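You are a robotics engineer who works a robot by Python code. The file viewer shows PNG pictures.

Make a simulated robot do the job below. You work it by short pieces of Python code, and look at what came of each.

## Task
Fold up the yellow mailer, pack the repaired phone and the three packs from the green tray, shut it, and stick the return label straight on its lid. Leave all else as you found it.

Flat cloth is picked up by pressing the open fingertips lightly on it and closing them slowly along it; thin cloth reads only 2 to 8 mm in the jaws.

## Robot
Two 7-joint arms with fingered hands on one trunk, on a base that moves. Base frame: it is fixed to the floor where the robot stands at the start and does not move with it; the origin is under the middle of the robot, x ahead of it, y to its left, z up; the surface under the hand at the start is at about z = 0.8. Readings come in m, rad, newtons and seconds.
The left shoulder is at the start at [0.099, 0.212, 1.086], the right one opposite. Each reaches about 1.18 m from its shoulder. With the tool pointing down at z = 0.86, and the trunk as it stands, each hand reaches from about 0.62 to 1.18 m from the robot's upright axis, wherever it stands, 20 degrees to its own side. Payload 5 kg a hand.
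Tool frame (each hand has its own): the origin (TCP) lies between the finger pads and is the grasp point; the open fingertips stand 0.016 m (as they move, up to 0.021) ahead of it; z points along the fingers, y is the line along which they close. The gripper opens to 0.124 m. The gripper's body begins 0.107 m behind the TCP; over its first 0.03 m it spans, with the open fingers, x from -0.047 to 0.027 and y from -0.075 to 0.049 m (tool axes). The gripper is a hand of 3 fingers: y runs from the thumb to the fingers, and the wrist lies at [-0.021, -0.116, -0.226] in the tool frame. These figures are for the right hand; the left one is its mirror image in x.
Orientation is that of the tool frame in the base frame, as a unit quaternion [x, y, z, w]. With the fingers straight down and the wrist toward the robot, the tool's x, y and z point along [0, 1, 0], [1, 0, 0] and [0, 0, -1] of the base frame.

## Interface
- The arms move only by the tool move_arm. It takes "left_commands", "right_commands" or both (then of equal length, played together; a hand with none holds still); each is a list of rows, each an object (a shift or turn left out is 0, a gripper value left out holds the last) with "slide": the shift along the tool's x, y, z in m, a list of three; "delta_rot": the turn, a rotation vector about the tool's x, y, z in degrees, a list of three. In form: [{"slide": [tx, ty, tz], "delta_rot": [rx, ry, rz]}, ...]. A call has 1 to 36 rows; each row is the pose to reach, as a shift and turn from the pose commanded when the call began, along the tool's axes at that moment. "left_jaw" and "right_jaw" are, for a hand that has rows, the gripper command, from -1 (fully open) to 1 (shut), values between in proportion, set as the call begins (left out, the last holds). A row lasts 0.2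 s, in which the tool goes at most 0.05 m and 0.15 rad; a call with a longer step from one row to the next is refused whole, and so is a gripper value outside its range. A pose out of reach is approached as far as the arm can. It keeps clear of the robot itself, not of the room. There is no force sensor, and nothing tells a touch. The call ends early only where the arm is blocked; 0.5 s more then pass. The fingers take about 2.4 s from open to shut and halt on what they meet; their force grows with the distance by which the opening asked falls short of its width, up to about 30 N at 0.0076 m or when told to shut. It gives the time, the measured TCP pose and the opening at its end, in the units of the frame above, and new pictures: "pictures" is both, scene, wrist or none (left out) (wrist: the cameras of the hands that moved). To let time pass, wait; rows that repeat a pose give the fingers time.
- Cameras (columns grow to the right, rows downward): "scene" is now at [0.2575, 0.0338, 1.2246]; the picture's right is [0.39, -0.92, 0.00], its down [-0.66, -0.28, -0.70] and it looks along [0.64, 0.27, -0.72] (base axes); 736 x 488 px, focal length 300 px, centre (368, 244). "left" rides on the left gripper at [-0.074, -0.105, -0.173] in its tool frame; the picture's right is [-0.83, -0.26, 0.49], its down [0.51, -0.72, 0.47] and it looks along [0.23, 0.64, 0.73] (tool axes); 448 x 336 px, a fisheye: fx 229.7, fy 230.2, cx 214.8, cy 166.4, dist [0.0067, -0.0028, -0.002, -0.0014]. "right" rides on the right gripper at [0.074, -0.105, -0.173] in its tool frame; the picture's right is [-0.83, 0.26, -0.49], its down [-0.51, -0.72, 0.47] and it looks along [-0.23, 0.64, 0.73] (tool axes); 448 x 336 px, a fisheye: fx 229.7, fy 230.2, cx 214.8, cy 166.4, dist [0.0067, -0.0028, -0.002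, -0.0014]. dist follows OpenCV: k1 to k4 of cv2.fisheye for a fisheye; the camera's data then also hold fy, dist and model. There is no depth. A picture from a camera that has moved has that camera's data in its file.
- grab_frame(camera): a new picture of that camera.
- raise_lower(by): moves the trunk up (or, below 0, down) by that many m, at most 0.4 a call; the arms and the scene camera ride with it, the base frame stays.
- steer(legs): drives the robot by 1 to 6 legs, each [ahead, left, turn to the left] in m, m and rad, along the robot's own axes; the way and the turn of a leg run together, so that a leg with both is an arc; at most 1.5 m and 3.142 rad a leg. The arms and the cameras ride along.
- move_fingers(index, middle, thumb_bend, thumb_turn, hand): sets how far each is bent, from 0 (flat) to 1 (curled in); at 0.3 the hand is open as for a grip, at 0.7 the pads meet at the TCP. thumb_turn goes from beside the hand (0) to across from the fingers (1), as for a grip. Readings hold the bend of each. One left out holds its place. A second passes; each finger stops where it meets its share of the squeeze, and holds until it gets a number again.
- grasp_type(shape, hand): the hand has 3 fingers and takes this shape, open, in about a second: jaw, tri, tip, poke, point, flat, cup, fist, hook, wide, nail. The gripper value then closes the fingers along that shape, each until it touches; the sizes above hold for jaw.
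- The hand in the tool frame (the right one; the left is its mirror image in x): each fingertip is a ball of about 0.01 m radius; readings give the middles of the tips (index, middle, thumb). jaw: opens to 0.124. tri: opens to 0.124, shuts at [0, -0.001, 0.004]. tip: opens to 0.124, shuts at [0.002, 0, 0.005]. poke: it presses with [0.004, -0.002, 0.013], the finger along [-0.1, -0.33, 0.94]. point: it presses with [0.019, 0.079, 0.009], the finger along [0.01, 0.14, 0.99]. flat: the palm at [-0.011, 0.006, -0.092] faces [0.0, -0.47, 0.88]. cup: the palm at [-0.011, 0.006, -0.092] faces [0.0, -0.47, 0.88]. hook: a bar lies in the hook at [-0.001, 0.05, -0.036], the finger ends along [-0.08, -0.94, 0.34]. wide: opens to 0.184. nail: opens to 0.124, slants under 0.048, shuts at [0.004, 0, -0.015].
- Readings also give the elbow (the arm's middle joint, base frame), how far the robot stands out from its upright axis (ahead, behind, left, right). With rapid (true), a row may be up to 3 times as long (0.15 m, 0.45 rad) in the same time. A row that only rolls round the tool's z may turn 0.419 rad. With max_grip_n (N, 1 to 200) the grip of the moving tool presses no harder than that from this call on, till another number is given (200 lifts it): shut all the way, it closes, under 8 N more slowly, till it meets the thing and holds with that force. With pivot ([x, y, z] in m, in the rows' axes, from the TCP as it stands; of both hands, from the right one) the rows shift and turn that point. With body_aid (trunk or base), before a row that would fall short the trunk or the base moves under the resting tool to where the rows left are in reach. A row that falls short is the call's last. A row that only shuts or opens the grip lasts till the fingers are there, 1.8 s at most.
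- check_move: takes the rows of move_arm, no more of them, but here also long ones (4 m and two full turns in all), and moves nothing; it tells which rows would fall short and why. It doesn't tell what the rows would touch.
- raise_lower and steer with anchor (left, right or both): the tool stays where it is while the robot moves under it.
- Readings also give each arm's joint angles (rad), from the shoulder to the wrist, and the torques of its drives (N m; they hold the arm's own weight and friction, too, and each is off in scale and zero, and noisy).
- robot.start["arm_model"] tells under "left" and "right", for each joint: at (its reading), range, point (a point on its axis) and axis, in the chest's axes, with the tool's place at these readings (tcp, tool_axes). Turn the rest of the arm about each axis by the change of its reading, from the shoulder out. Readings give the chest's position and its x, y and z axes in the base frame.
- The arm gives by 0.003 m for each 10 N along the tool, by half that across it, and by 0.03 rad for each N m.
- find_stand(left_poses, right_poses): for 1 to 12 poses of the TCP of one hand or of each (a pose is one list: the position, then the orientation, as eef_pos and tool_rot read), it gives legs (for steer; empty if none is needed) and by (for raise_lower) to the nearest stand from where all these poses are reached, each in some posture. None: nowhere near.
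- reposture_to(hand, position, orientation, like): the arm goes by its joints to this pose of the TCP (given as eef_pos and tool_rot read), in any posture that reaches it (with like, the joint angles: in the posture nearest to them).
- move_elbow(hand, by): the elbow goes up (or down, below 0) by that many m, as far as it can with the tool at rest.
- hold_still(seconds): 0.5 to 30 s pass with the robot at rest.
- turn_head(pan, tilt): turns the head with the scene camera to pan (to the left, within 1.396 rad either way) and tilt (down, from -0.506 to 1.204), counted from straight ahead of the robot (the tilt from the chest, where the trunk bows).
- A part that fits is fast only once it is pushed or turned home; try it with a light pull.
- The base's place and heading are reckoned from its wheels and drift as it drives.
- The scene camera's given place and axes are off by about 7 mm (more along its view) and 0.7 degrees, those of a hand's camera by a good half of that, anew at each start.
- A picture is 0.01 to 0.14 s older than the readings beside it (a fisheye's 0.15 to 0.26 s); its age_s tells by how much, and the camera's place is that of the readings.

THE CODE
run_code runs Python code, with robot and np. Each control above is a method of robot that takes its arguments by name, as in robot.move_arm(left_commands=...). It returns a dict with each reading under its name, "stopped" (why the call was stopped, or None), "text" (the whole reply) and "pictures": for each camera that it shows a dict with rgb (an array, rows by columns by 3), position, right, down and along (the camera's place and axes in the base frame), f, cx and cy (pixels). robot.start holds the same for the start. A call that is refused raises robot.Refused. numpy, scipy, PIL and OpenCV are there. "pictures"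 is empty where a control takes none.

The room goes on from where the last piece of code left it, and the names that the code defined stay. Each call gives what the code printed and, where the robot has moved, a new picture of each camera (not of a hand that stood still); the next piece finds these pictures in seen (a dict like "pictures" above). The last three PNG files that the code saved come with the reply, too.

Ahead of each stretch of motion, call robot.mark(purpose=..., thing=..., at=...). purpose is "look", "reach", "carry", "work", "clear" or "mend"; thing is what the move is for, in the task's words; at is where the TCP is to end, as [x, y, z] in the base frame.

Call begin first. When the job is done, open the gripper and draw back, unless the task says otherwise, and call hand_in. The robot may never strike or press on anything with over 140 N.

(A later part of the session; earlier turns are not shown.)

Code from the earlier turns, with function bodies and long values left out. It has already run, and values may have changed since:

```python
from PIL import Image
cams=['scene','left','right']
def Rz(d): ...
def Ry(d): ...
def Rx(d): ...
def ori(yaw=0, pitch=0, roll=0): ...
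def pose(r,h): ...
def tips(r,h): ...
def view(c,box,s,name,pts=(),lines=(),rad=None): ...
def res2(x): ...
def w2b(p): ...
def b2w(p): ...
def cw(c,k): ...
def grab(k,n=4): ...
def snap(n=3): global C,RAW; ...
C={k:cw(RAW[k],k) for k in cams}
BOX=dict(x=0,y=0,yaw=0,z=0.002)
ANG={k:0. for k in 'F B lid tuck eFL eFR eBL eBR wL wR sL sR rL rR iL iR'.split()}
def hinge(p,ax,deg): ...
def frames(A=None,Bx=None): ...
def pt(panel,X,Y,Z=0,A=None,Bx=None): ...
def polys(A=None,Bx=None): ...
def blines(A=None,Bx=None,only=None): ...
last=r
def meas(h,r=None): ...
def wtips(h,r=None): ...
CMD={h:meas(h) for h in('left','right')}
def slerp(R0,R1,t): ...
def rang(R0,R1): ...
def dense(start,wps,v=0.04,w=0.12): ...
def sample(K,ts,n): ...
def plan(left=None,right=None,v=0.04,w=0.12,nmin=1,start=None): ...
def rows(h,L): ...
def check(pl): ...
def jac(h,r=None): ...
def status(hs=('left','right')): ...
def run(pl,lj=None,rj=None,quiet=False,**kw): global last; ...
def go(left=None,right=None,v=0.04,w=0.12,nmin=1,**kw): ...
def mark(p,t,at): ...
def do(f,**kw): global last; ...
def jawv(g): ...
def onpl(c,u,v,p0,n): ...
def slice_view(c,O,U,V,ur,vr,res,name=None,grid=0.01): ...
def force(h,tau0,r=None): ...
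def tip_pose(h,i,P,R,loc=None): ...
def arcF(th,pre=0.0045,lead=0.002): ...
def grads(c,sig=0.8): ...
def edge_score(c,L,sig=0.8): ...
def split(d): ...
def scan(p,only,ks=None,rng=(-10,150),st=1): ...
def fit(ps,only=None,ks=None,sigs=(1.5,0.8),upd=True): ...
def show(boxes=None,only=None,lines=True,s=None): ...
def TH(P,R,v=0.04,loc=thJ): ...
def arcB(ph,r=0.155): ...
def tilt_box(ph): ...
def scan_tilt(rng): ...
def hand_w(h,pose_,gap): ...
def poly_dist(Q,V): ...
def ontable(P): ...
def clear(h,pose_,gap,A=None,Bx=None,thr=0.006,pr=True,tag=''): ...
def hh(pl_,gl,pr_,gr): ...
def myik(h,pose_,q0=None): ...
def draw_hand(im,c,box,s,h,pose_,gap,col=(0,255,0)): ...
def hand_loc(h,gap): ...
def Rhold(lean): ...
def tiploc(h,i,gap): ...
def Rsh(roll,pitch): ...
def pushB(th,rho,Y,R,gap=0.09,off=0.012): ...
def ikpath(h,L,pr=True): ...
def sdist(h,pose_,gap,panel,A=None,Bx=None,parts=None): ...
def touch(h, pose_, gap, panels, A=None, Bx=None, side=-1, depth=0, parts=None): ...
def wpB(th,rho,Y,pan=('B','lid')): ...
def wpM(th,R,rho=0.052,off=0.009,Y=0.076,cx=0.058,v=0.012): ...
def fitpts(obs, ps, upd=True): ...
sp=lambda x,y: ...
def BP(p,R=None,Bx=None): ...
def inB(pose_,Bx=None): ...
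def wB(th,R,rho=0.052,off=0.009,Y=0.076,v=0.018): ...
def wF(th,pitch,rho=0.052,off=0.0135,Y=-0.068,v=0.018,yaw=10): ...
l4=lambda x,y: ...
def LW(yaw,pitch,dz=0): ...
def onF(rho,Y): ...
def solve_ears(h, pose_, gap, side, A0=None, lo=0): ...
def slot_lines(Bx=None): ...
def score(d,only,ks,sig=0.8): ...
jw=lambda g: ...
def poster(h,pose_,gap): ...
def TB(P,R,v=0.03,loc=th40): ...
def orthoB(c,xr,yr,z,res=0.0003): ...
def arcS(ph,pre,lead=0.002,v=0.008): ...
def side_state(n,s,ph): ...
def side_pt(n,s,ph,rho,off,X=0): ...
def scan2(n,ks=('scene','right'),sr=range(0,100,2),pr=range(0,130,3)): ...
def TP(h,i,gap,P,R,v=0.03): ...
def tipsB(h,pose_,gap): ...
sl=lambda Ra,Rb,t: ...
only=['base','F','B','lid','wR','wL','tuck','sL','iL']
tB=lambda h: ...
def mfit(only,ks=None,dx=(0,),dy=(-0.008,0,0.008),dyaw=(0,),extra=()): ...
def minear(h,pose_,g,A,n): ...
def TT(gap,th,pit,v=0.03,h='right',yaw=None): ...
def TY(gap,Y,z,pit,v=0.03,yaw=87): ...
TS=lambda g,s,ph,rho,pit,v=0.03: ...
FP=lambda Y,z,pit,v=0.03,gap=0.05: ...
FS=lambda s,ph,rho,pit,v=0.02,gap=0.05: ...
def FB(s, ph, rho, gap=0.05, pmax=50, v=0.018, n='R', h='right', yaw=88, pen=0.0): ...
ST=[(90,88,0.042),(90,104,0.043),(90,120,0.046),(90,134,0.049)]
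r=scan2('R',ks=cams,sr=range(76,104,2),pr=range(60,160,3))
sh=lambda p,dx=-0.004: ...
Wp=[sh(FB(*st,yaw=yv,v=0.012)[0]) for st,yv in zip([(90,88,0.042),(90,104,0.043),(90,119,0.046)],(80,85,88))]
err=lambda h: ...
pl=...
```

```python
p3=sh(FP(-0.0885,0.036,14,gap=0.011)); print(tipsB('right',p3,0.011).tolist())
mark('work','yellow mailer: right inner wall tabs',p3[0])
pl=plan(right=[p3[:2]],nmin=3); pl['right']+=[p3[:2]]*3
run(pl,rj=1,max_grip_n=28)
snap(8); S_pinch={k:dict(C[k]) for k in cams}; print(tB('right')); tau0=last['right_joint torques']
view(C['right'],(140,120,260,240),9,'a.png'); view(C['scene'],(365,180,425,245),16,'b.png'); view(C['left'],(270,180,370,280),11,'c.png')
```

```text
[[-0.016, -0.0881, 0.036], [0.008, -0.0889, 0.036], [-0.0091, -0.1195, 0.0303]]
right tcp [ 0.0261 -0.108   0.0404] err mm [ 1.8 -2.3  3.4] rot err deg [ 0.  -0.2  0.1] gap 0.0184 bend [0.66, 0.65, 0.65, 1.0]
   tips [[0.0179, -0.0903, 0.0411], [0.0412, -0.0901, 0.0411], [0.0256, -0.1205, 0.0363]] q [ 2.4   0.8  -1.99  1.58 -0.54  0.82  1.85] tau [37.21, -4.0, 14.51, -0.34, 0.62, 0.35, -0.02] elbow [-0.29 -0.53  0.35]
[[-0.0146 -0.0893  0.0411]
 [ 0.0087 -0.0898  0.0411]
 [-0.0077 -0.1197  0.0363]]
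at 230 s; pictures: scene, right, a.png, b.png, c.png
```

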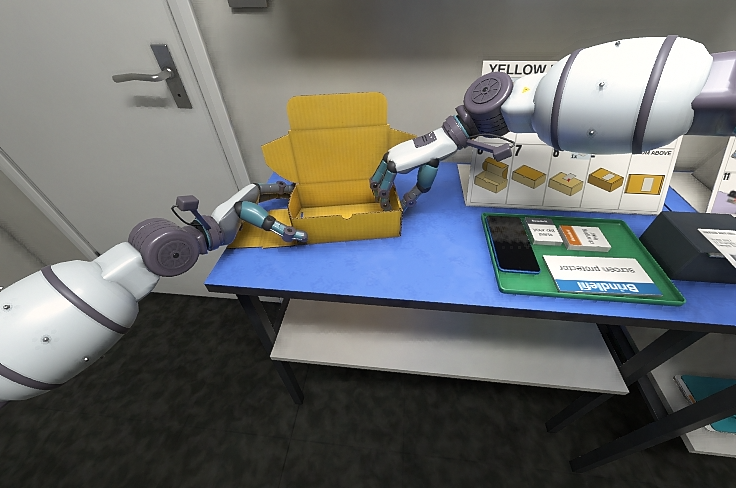

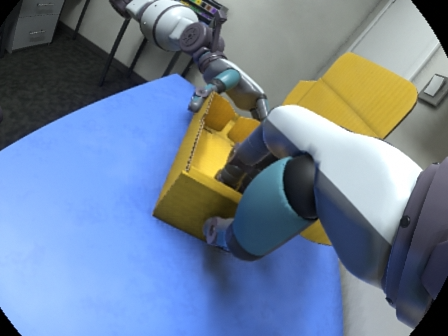

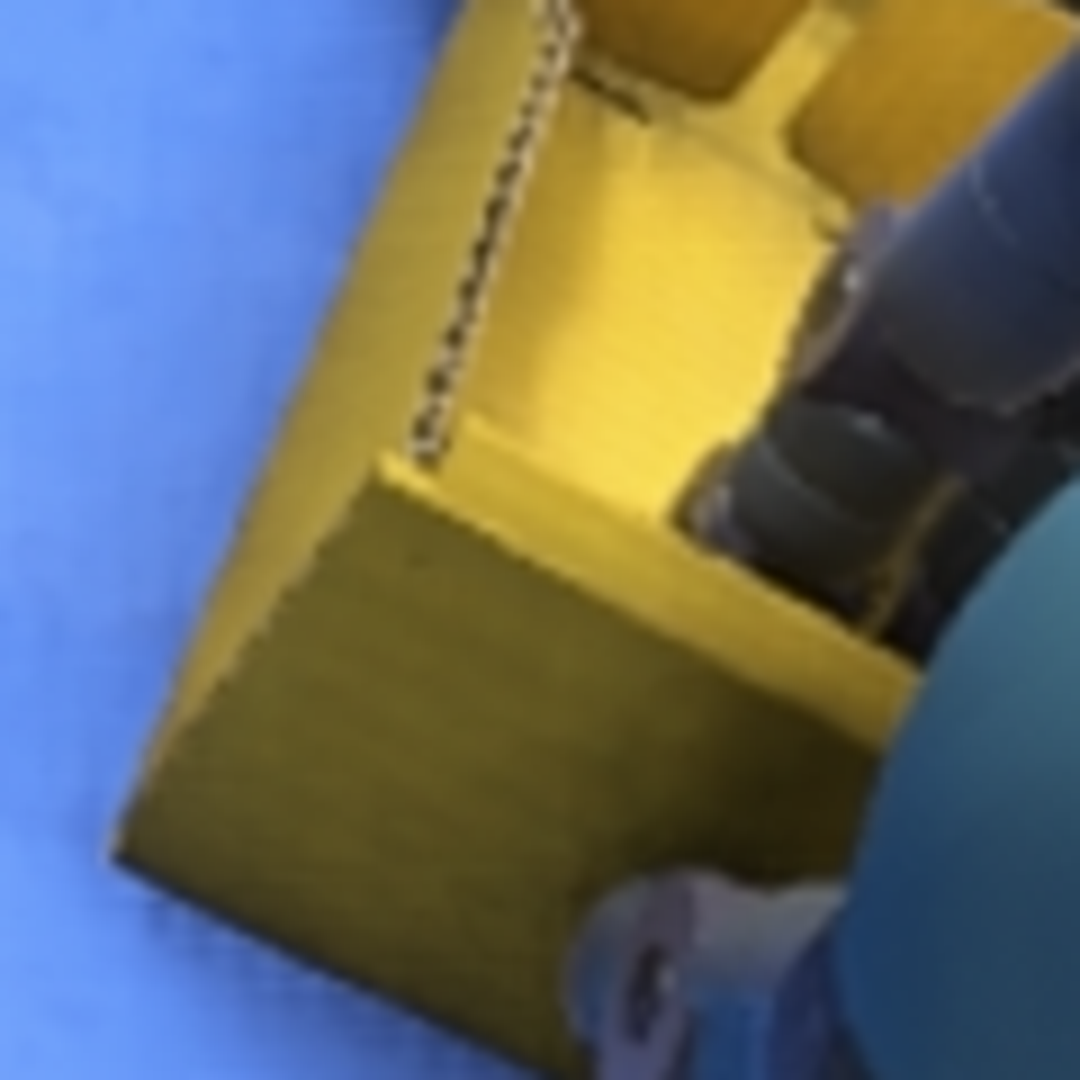

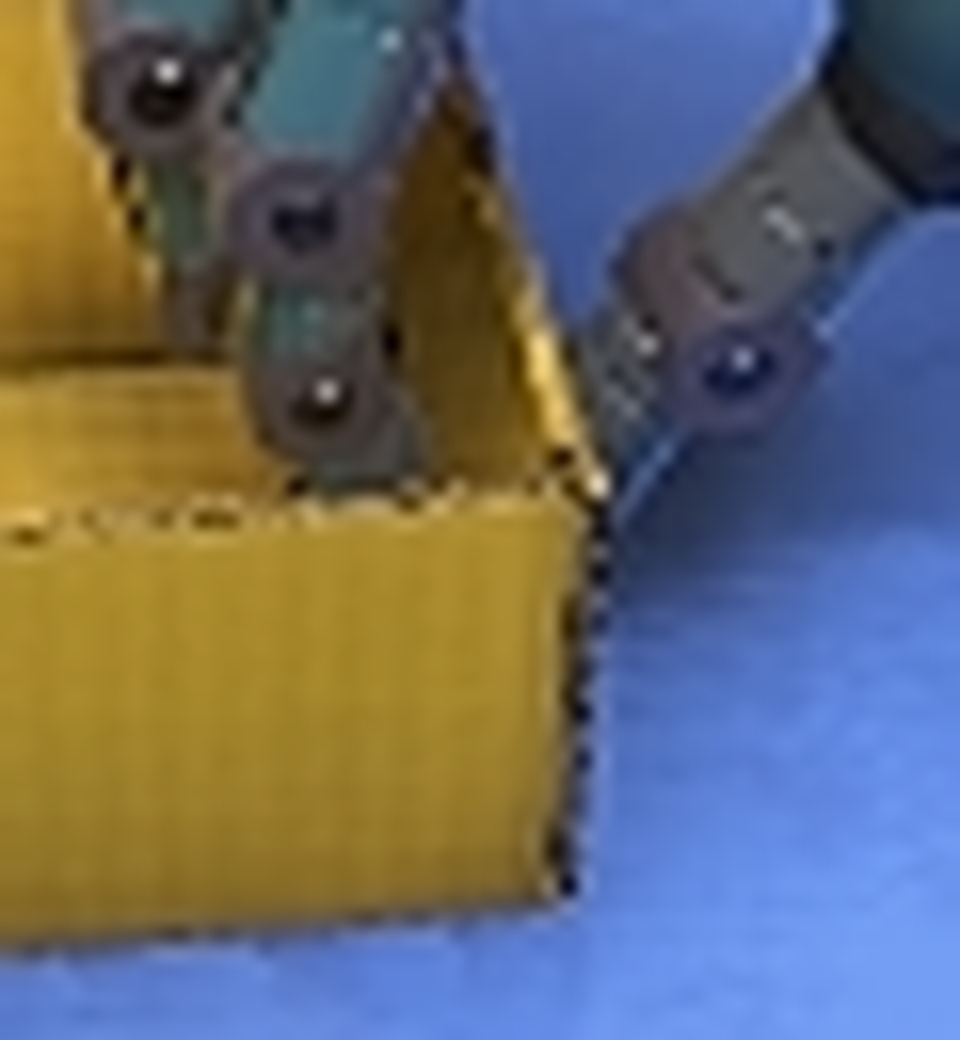

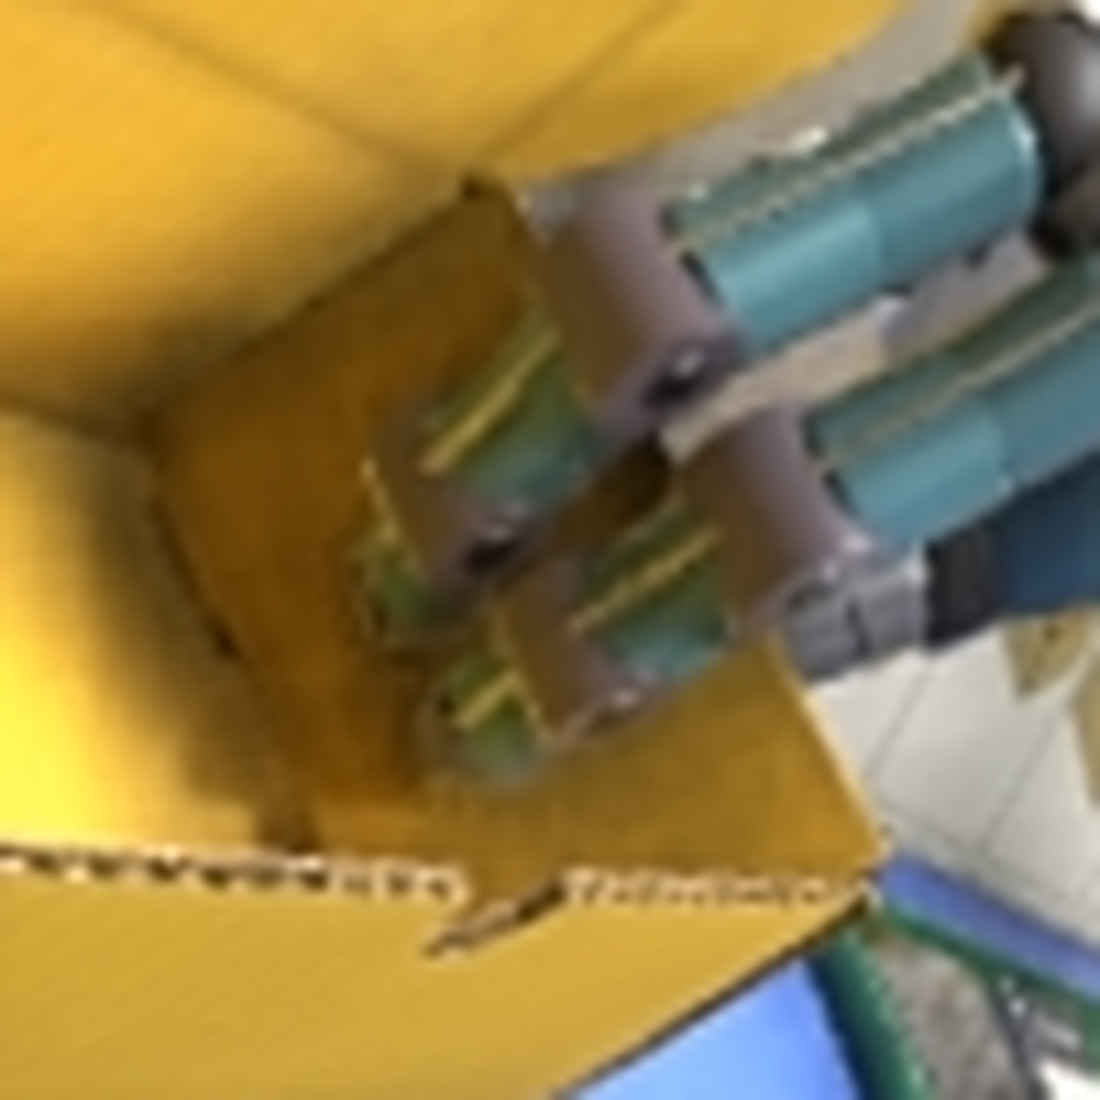

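```python
th=tipsB('right',p3,0.011)[2]
p4=TP('right',2,0.011,[th[0],th[1]+0.001,th[2]-0.011],ori(88,3)); print(tipsB('right',p4,0.011).tolist(),p4[0]-p3[0])
pl=plan(right=[p4[:2]],nmin=5); pl['right']+=[p4[:2]]
run(pl)
print(force('right',tau0))
snap(8); S_push={k:dict(C[k]) for k in cams}; print(tB('right'))
view(C['right'],(140,120,260,240),9,'a.png'); view(C['scene'],(365,180,425,245),16,'b.png'); view(C['left'],(270,180,370,280),11,'c.png')
```

```text
[[-0.016, -0.0866, 0.019], [0.008, -0.0874, 0.019], [-0.0091, -0.1185, 0.0193]] [-0.      0.002  -0.0139]
right tcp [ 0.0272 -0.1058  0.0382] err mm [ 3.  -2.1 15.1] rot err deg [ 0.3 -0.3 -0.2] gap 0.018 bend [0.7, 0.69, 0.65, 1.0]
   tips [[0.0181, -0.0941, 0.0369], [0.0425, -0.0912, 0.0368], [0.0267, -0.1188, 0.0365]] q [ 2.53  0.71 -2.13  1.59 -0.64  0.81  1.99] tau [23.9, -10.95, 5.48, 1.74, -0.34, -0.23, -0.27] elbow [-0.28 -0.51  0.39]
[  3.2   8.8 -21.8]
[[-0.0145 -0.0931  0.0369]
 [ 0.01   -0.0909  0.0368]
 [-0.0065 -0.1181  0.0365]]
at 232 s; pictures: scene, right, left, a.png, b.png, c.png
```

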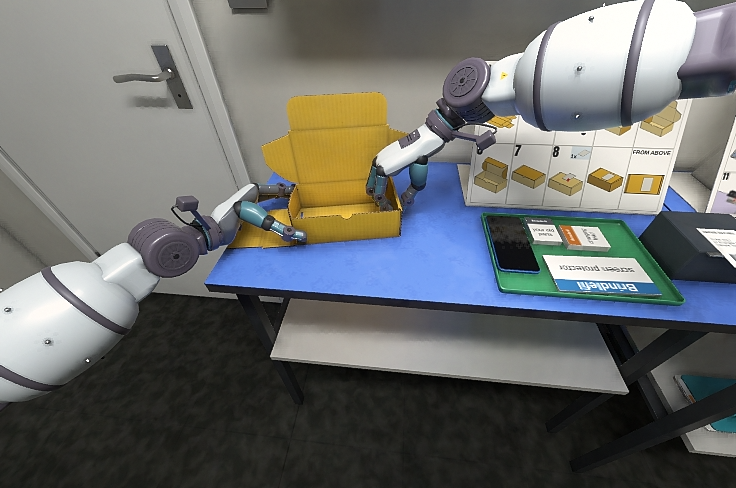

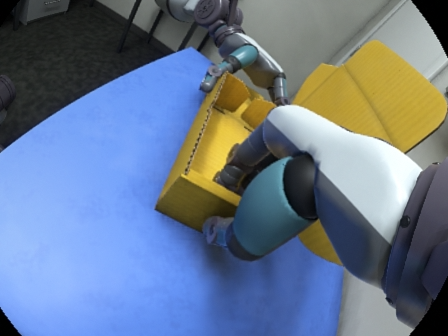

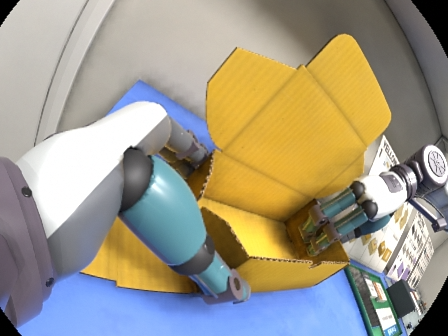

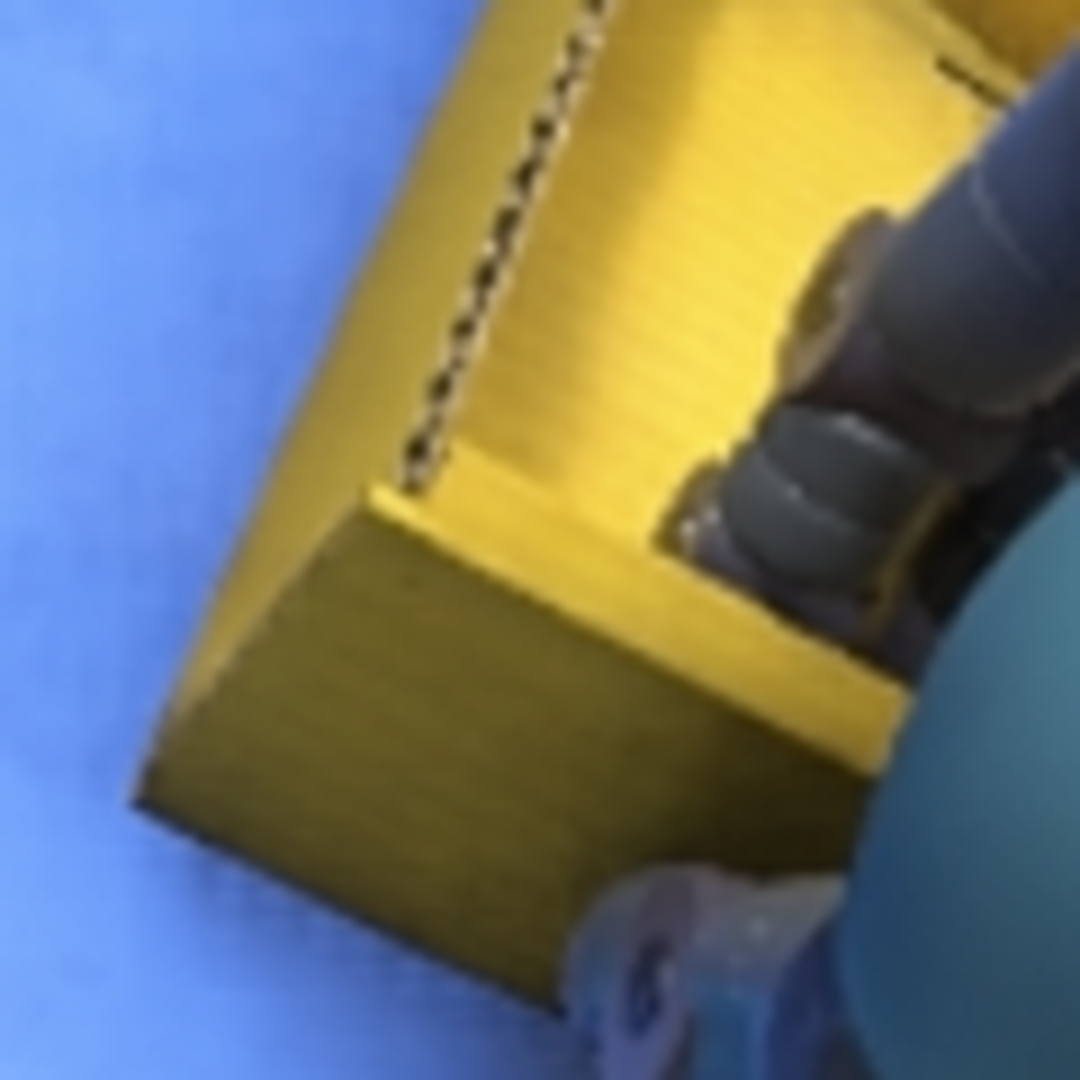

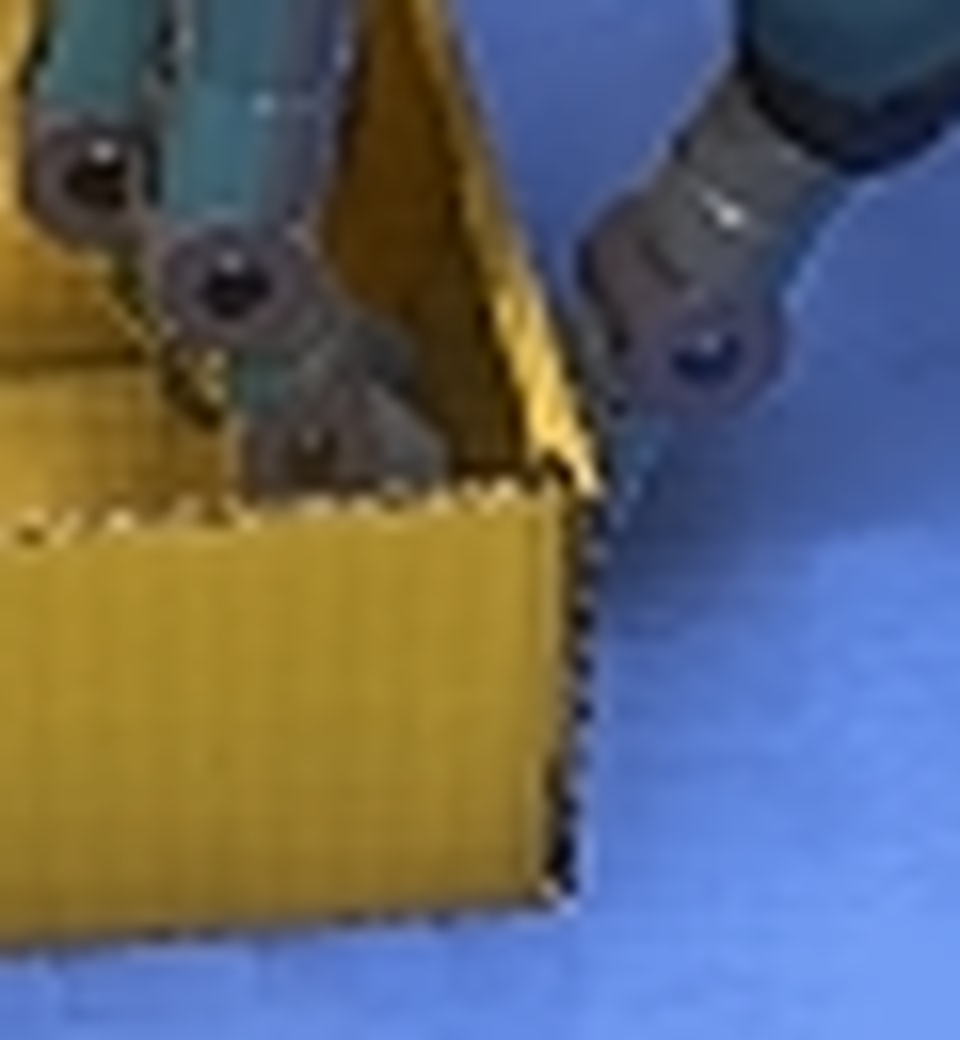

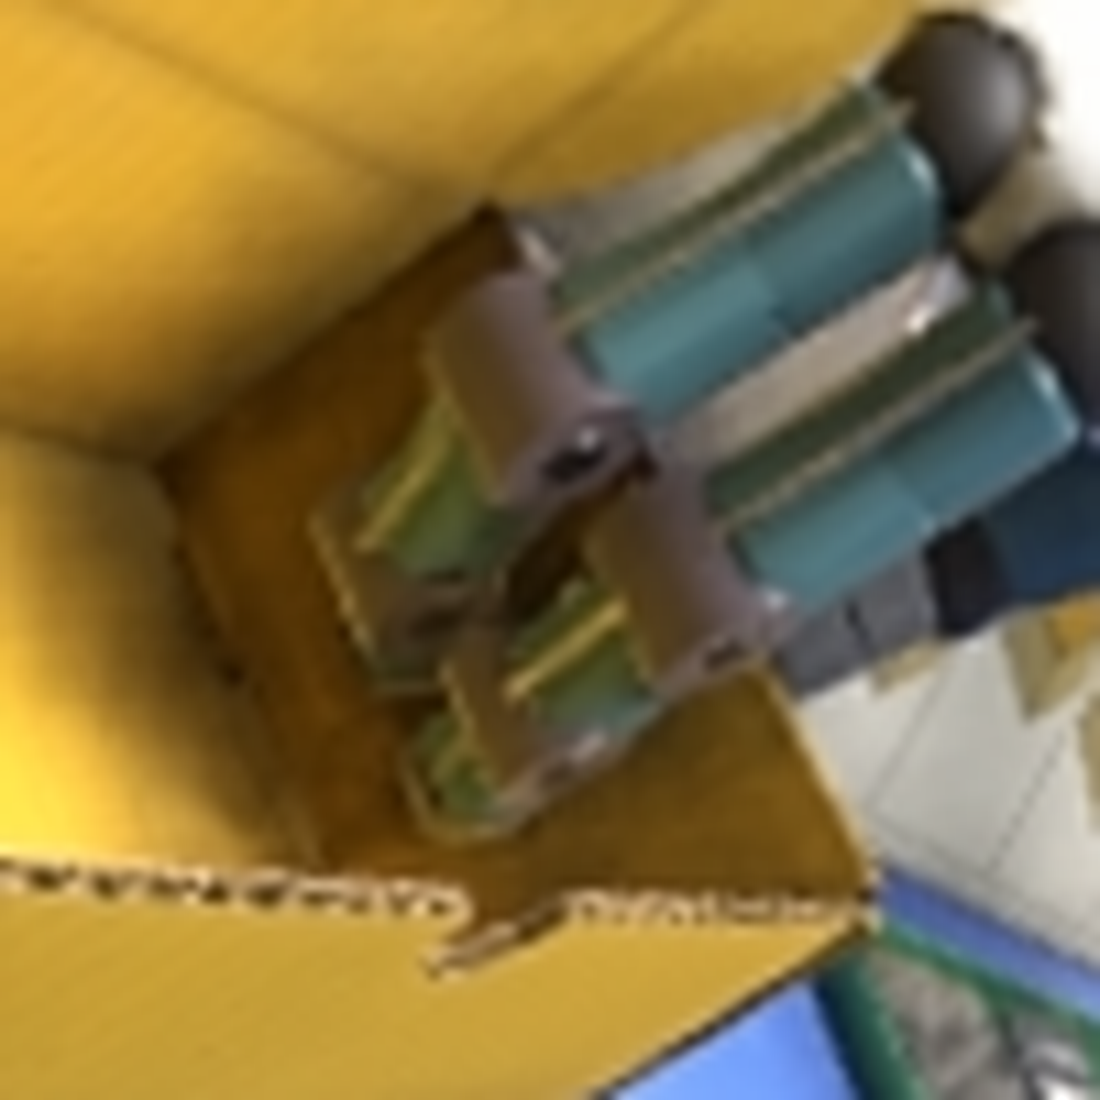

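```python
p5=TP('right',2,0.011,[th[0],th[1]+0.002,th[2]-0.010],ori(88,-8))
pl=plan(right=[p5[:2]],nmin=3); pl['right']+=[p5[:2]]; check(pl)
run(pl)
print(force('right',tau0))
snap(8); S_push2={k:dict(C[k]) for k in cams}; print(tB('right'))
view(C['right'],(140,120,260,240),9,'a.png')
ims=[view(S['scene'],(380,195,410,225),14,None) for S in (S_pinch,S_push,S_push2)]; Image.fromarray(np.hstack(ims)).save('b.png')
ims=[view(S['left'],(275,205,360,275),7,None) for S in (S_pinch,S_push,S_push2)]; Image.fromarray(np.hstack(ims)).save('c.png')
```

```text
every row is in reach
right fingertips at the last pose, as now bent (base frame): [[0.699, 0.455, 0.818], [0.72, 0.466, 0.817], [0.716, 0.436, 0.822]]
right tcp [ 0.0253 -0.1038  0.0348] err mm [ 1.1 -1.6 13.7] rot err deg [ 0.2 -0.4 -0.3] gap 0.0173 bend [0.71, 0.7, 0.64, 1.0]
   tips [[0.0175, -0.0949, 0.0323], [0.0409, -0.0918, 0.0326], [0.0259, -0.1207, 0.0359]] q [ 2.59  0.62 -2.19  1.59 -0.8   0.85  2.17] tau [26.45, -9.54, 8.48, 0.59, 0.31, -1.38, -0.22] elbow [-0.26 -0.47  0.42]
[  5.6   8.8 -18.5]
[[-0.0151 -0.0939  0.0323]
 [ 0.0084 -0.0914  0.0326]
 [-0.0073 -0.1199  0.0359]]
at 233 s; pictures: scene, right, a.png, b.png, c.png
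```

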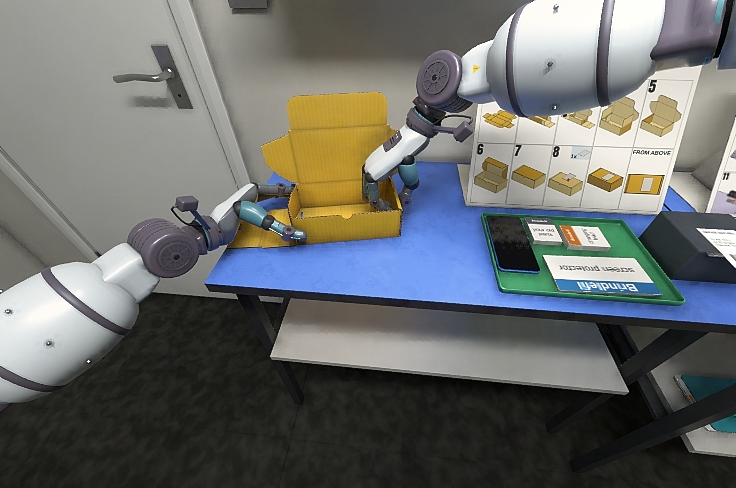

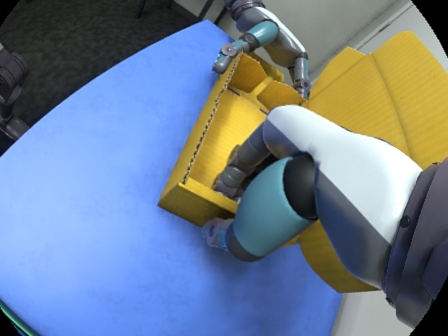

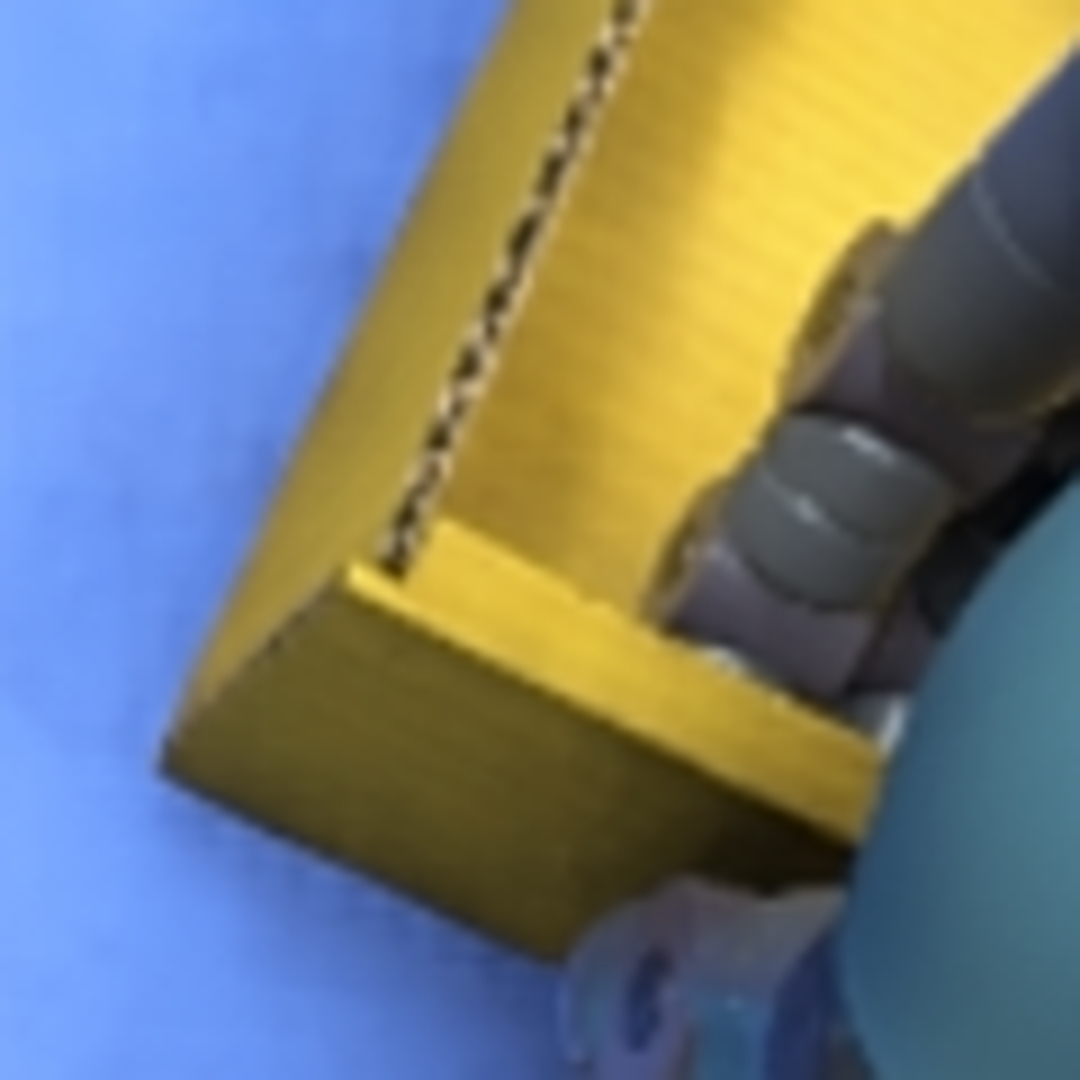

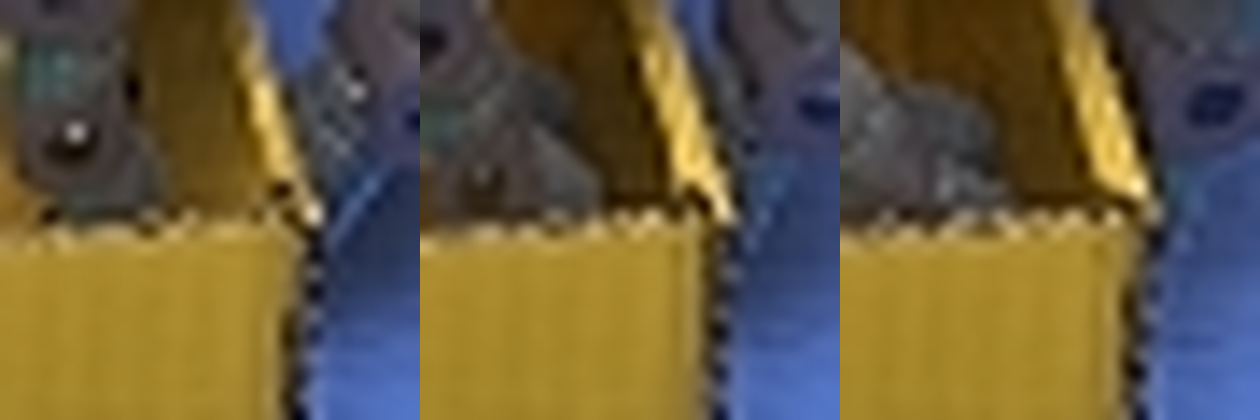

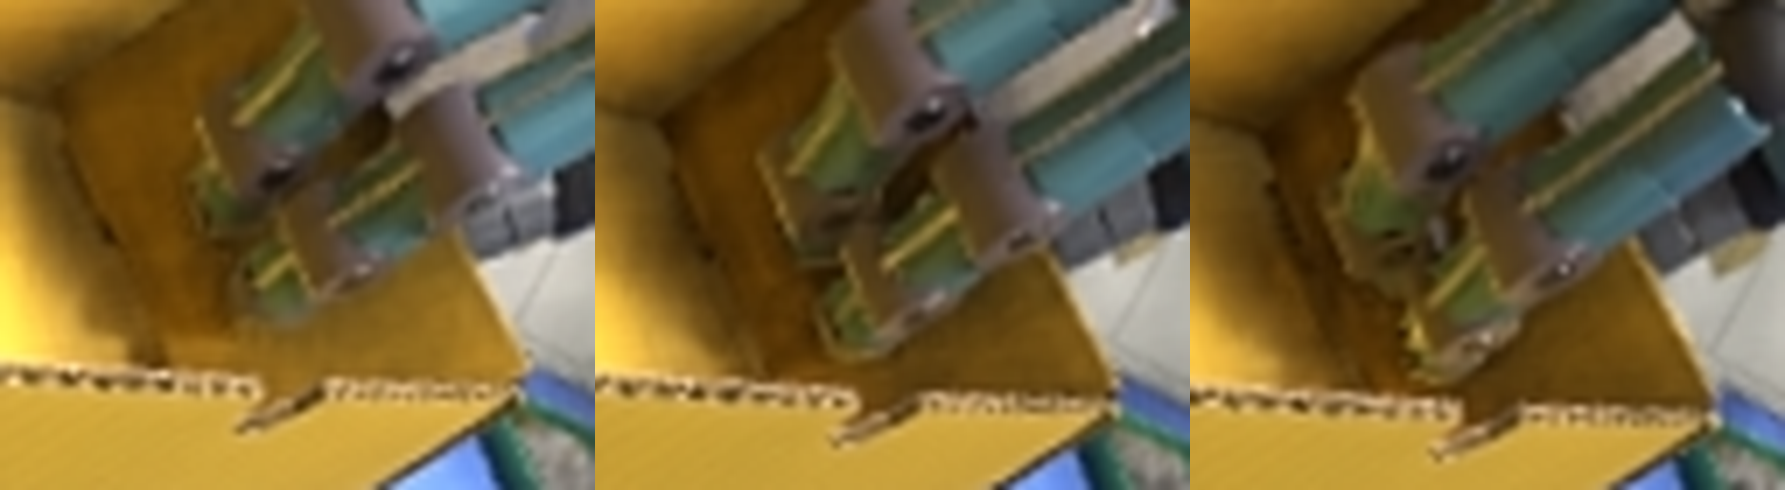

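```python
p6=TP('right',2,0.034,[th[0],-0.1235,0.031],ori(88,-2))
mark('clear','yellow mailer: right wall',p6[0])
pl=plan(right=[p6[:2]],nmin=3); pl['right']+=[p6[:2]]*2
run(pl,rj=jw(0.034))
snap(8); print(tB('right'))
view(C['right'],(140,120,260,240),9,'a.png'); view(C['scene'],(355,180,425,245),16,'b.png'); view(C['left'],(270,180,370,280),11,'c.png')
```

```text
right tcp [ 0.0251 -0.0958  0.033 ] err mm [ 0.7  1.1 -0. ] rot err deg [-0.1 -0.4 -0.2] gap 0.0355 bend [0.58, 0.57, 0.59, 1.0]
   tips [[0.0175, -0.0677, 0.0268], [0.0414, -0.0669, 0.0272], [0.0245, -0.1252, 0.0302]] q [ 2.54  0.67 -2.14  1.6  -0.75  0.83  2.11] tau [42.71, -2.1, 16.9, -4.64, 0.83, -0.47, -0.13] elbow [-0.27 -0.49  0.4 ]
[[-0.0144 -0.0668  0.0268]
 [ 0.0096 -0.0666  0.0272]
 [-0.0088 -0.1244  0.0302]]
at 234 s; pictures: scene, right, a.png, b.png, c.png
```

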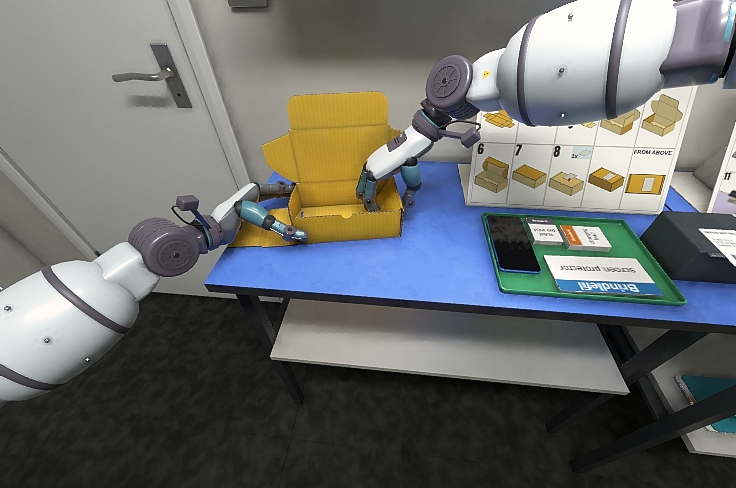

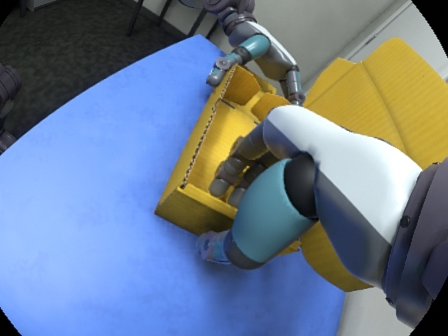

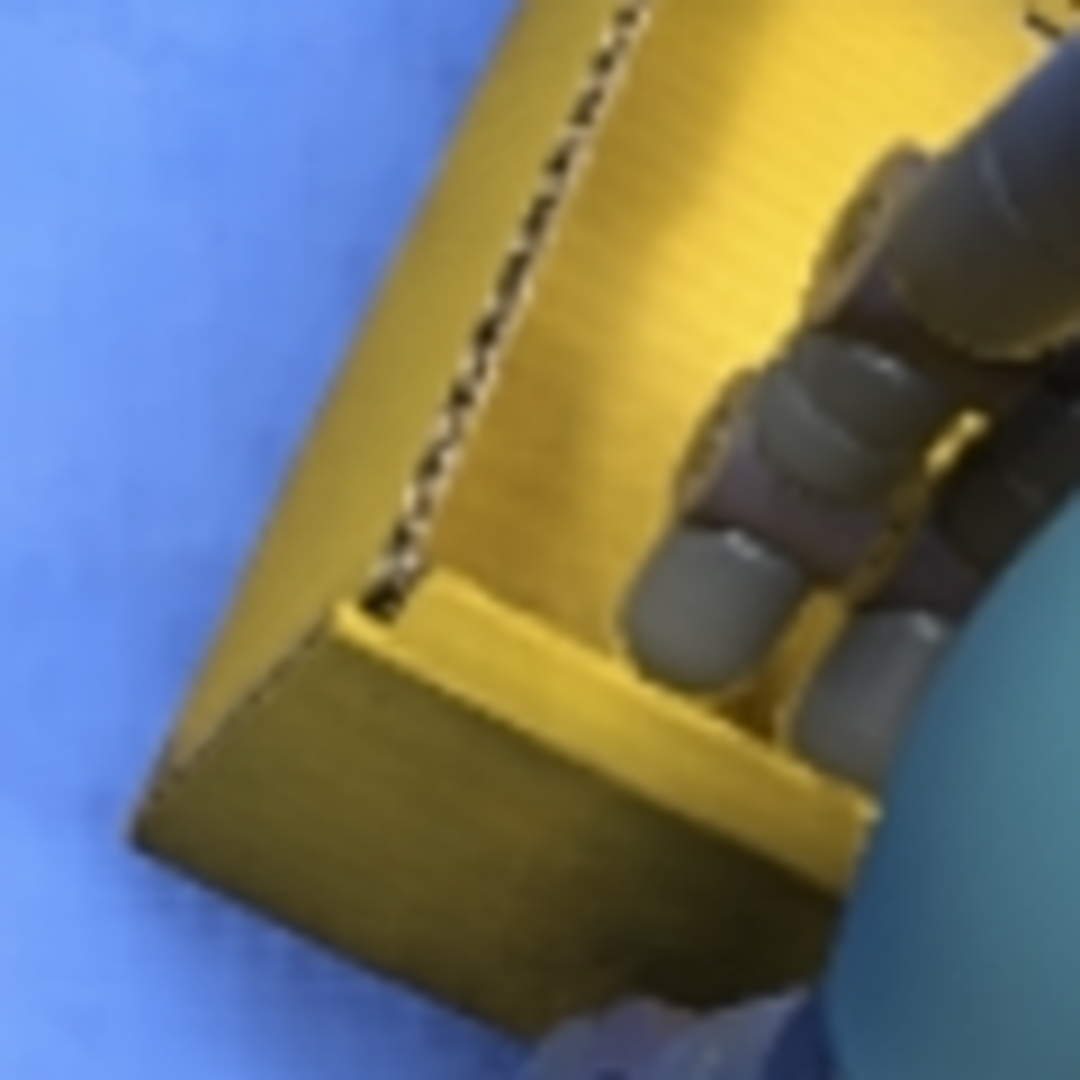

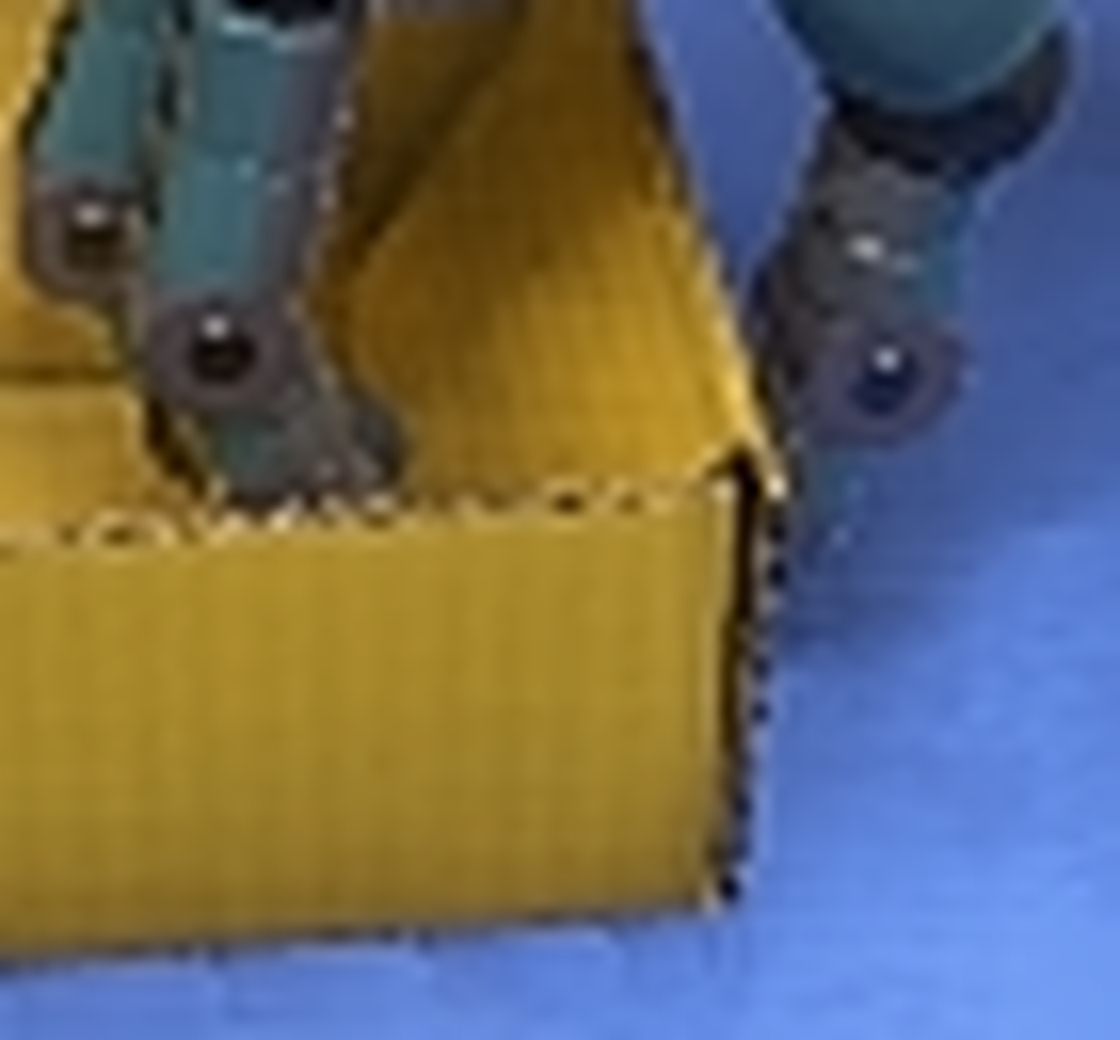

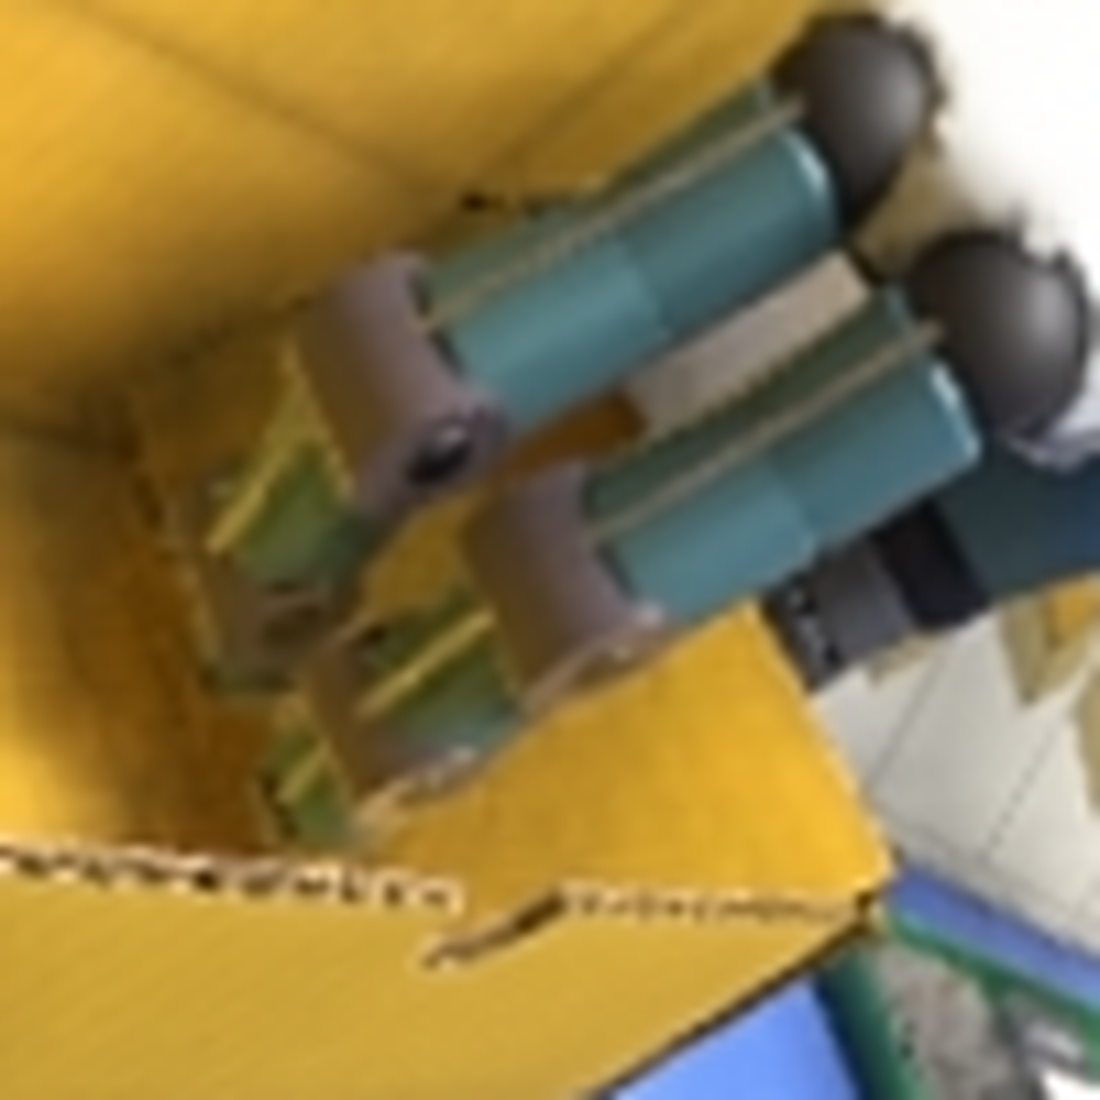

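```python
Cnow=dict(C)
for nm,S,fn in (('pinch',S_pinch,'a.png'),('push2',S_push2,'b.png')):
    C=S; ANG.update(side_state('R',90,180))
    print(nm,fit(['x','y','yaw','F','B'],['base','F','B','lid'],ks=['left','right']))
    im=Image.fromarray(S['left']['rgb']).crop((270,195,330,270)); a=np.asarray(im).astype(float); a=np.clip((a/255)**0.6*300,0,255)
    c2=dict(S['left']); rgb=np.clip((S['left']['rgb']/255.)**0.7*330,0,255); c2['rgb']=rgb
    i1=view(c2,(272,205,322,265),16,None); i2=view(c2,(272,205,322,265),16,None,lines=blines(only=['iR'])+slot_lines(BOX))
    Image.fromarray(np.hstack([i1,i2])).save(fn)
C=Cnow
```

```text
pinch {'x': 0.0296, 'y': -0.0112, 'yaw': 0.8078, 'F': 93.9367, 'B': 87.5756}
push2 {'x': 0.0305, 'y': -0.0078, 'yaw': 1.1773, 'F': 93.9264, 'B': 87.6678}
at 234 s; pictures: a.png, b.png
```

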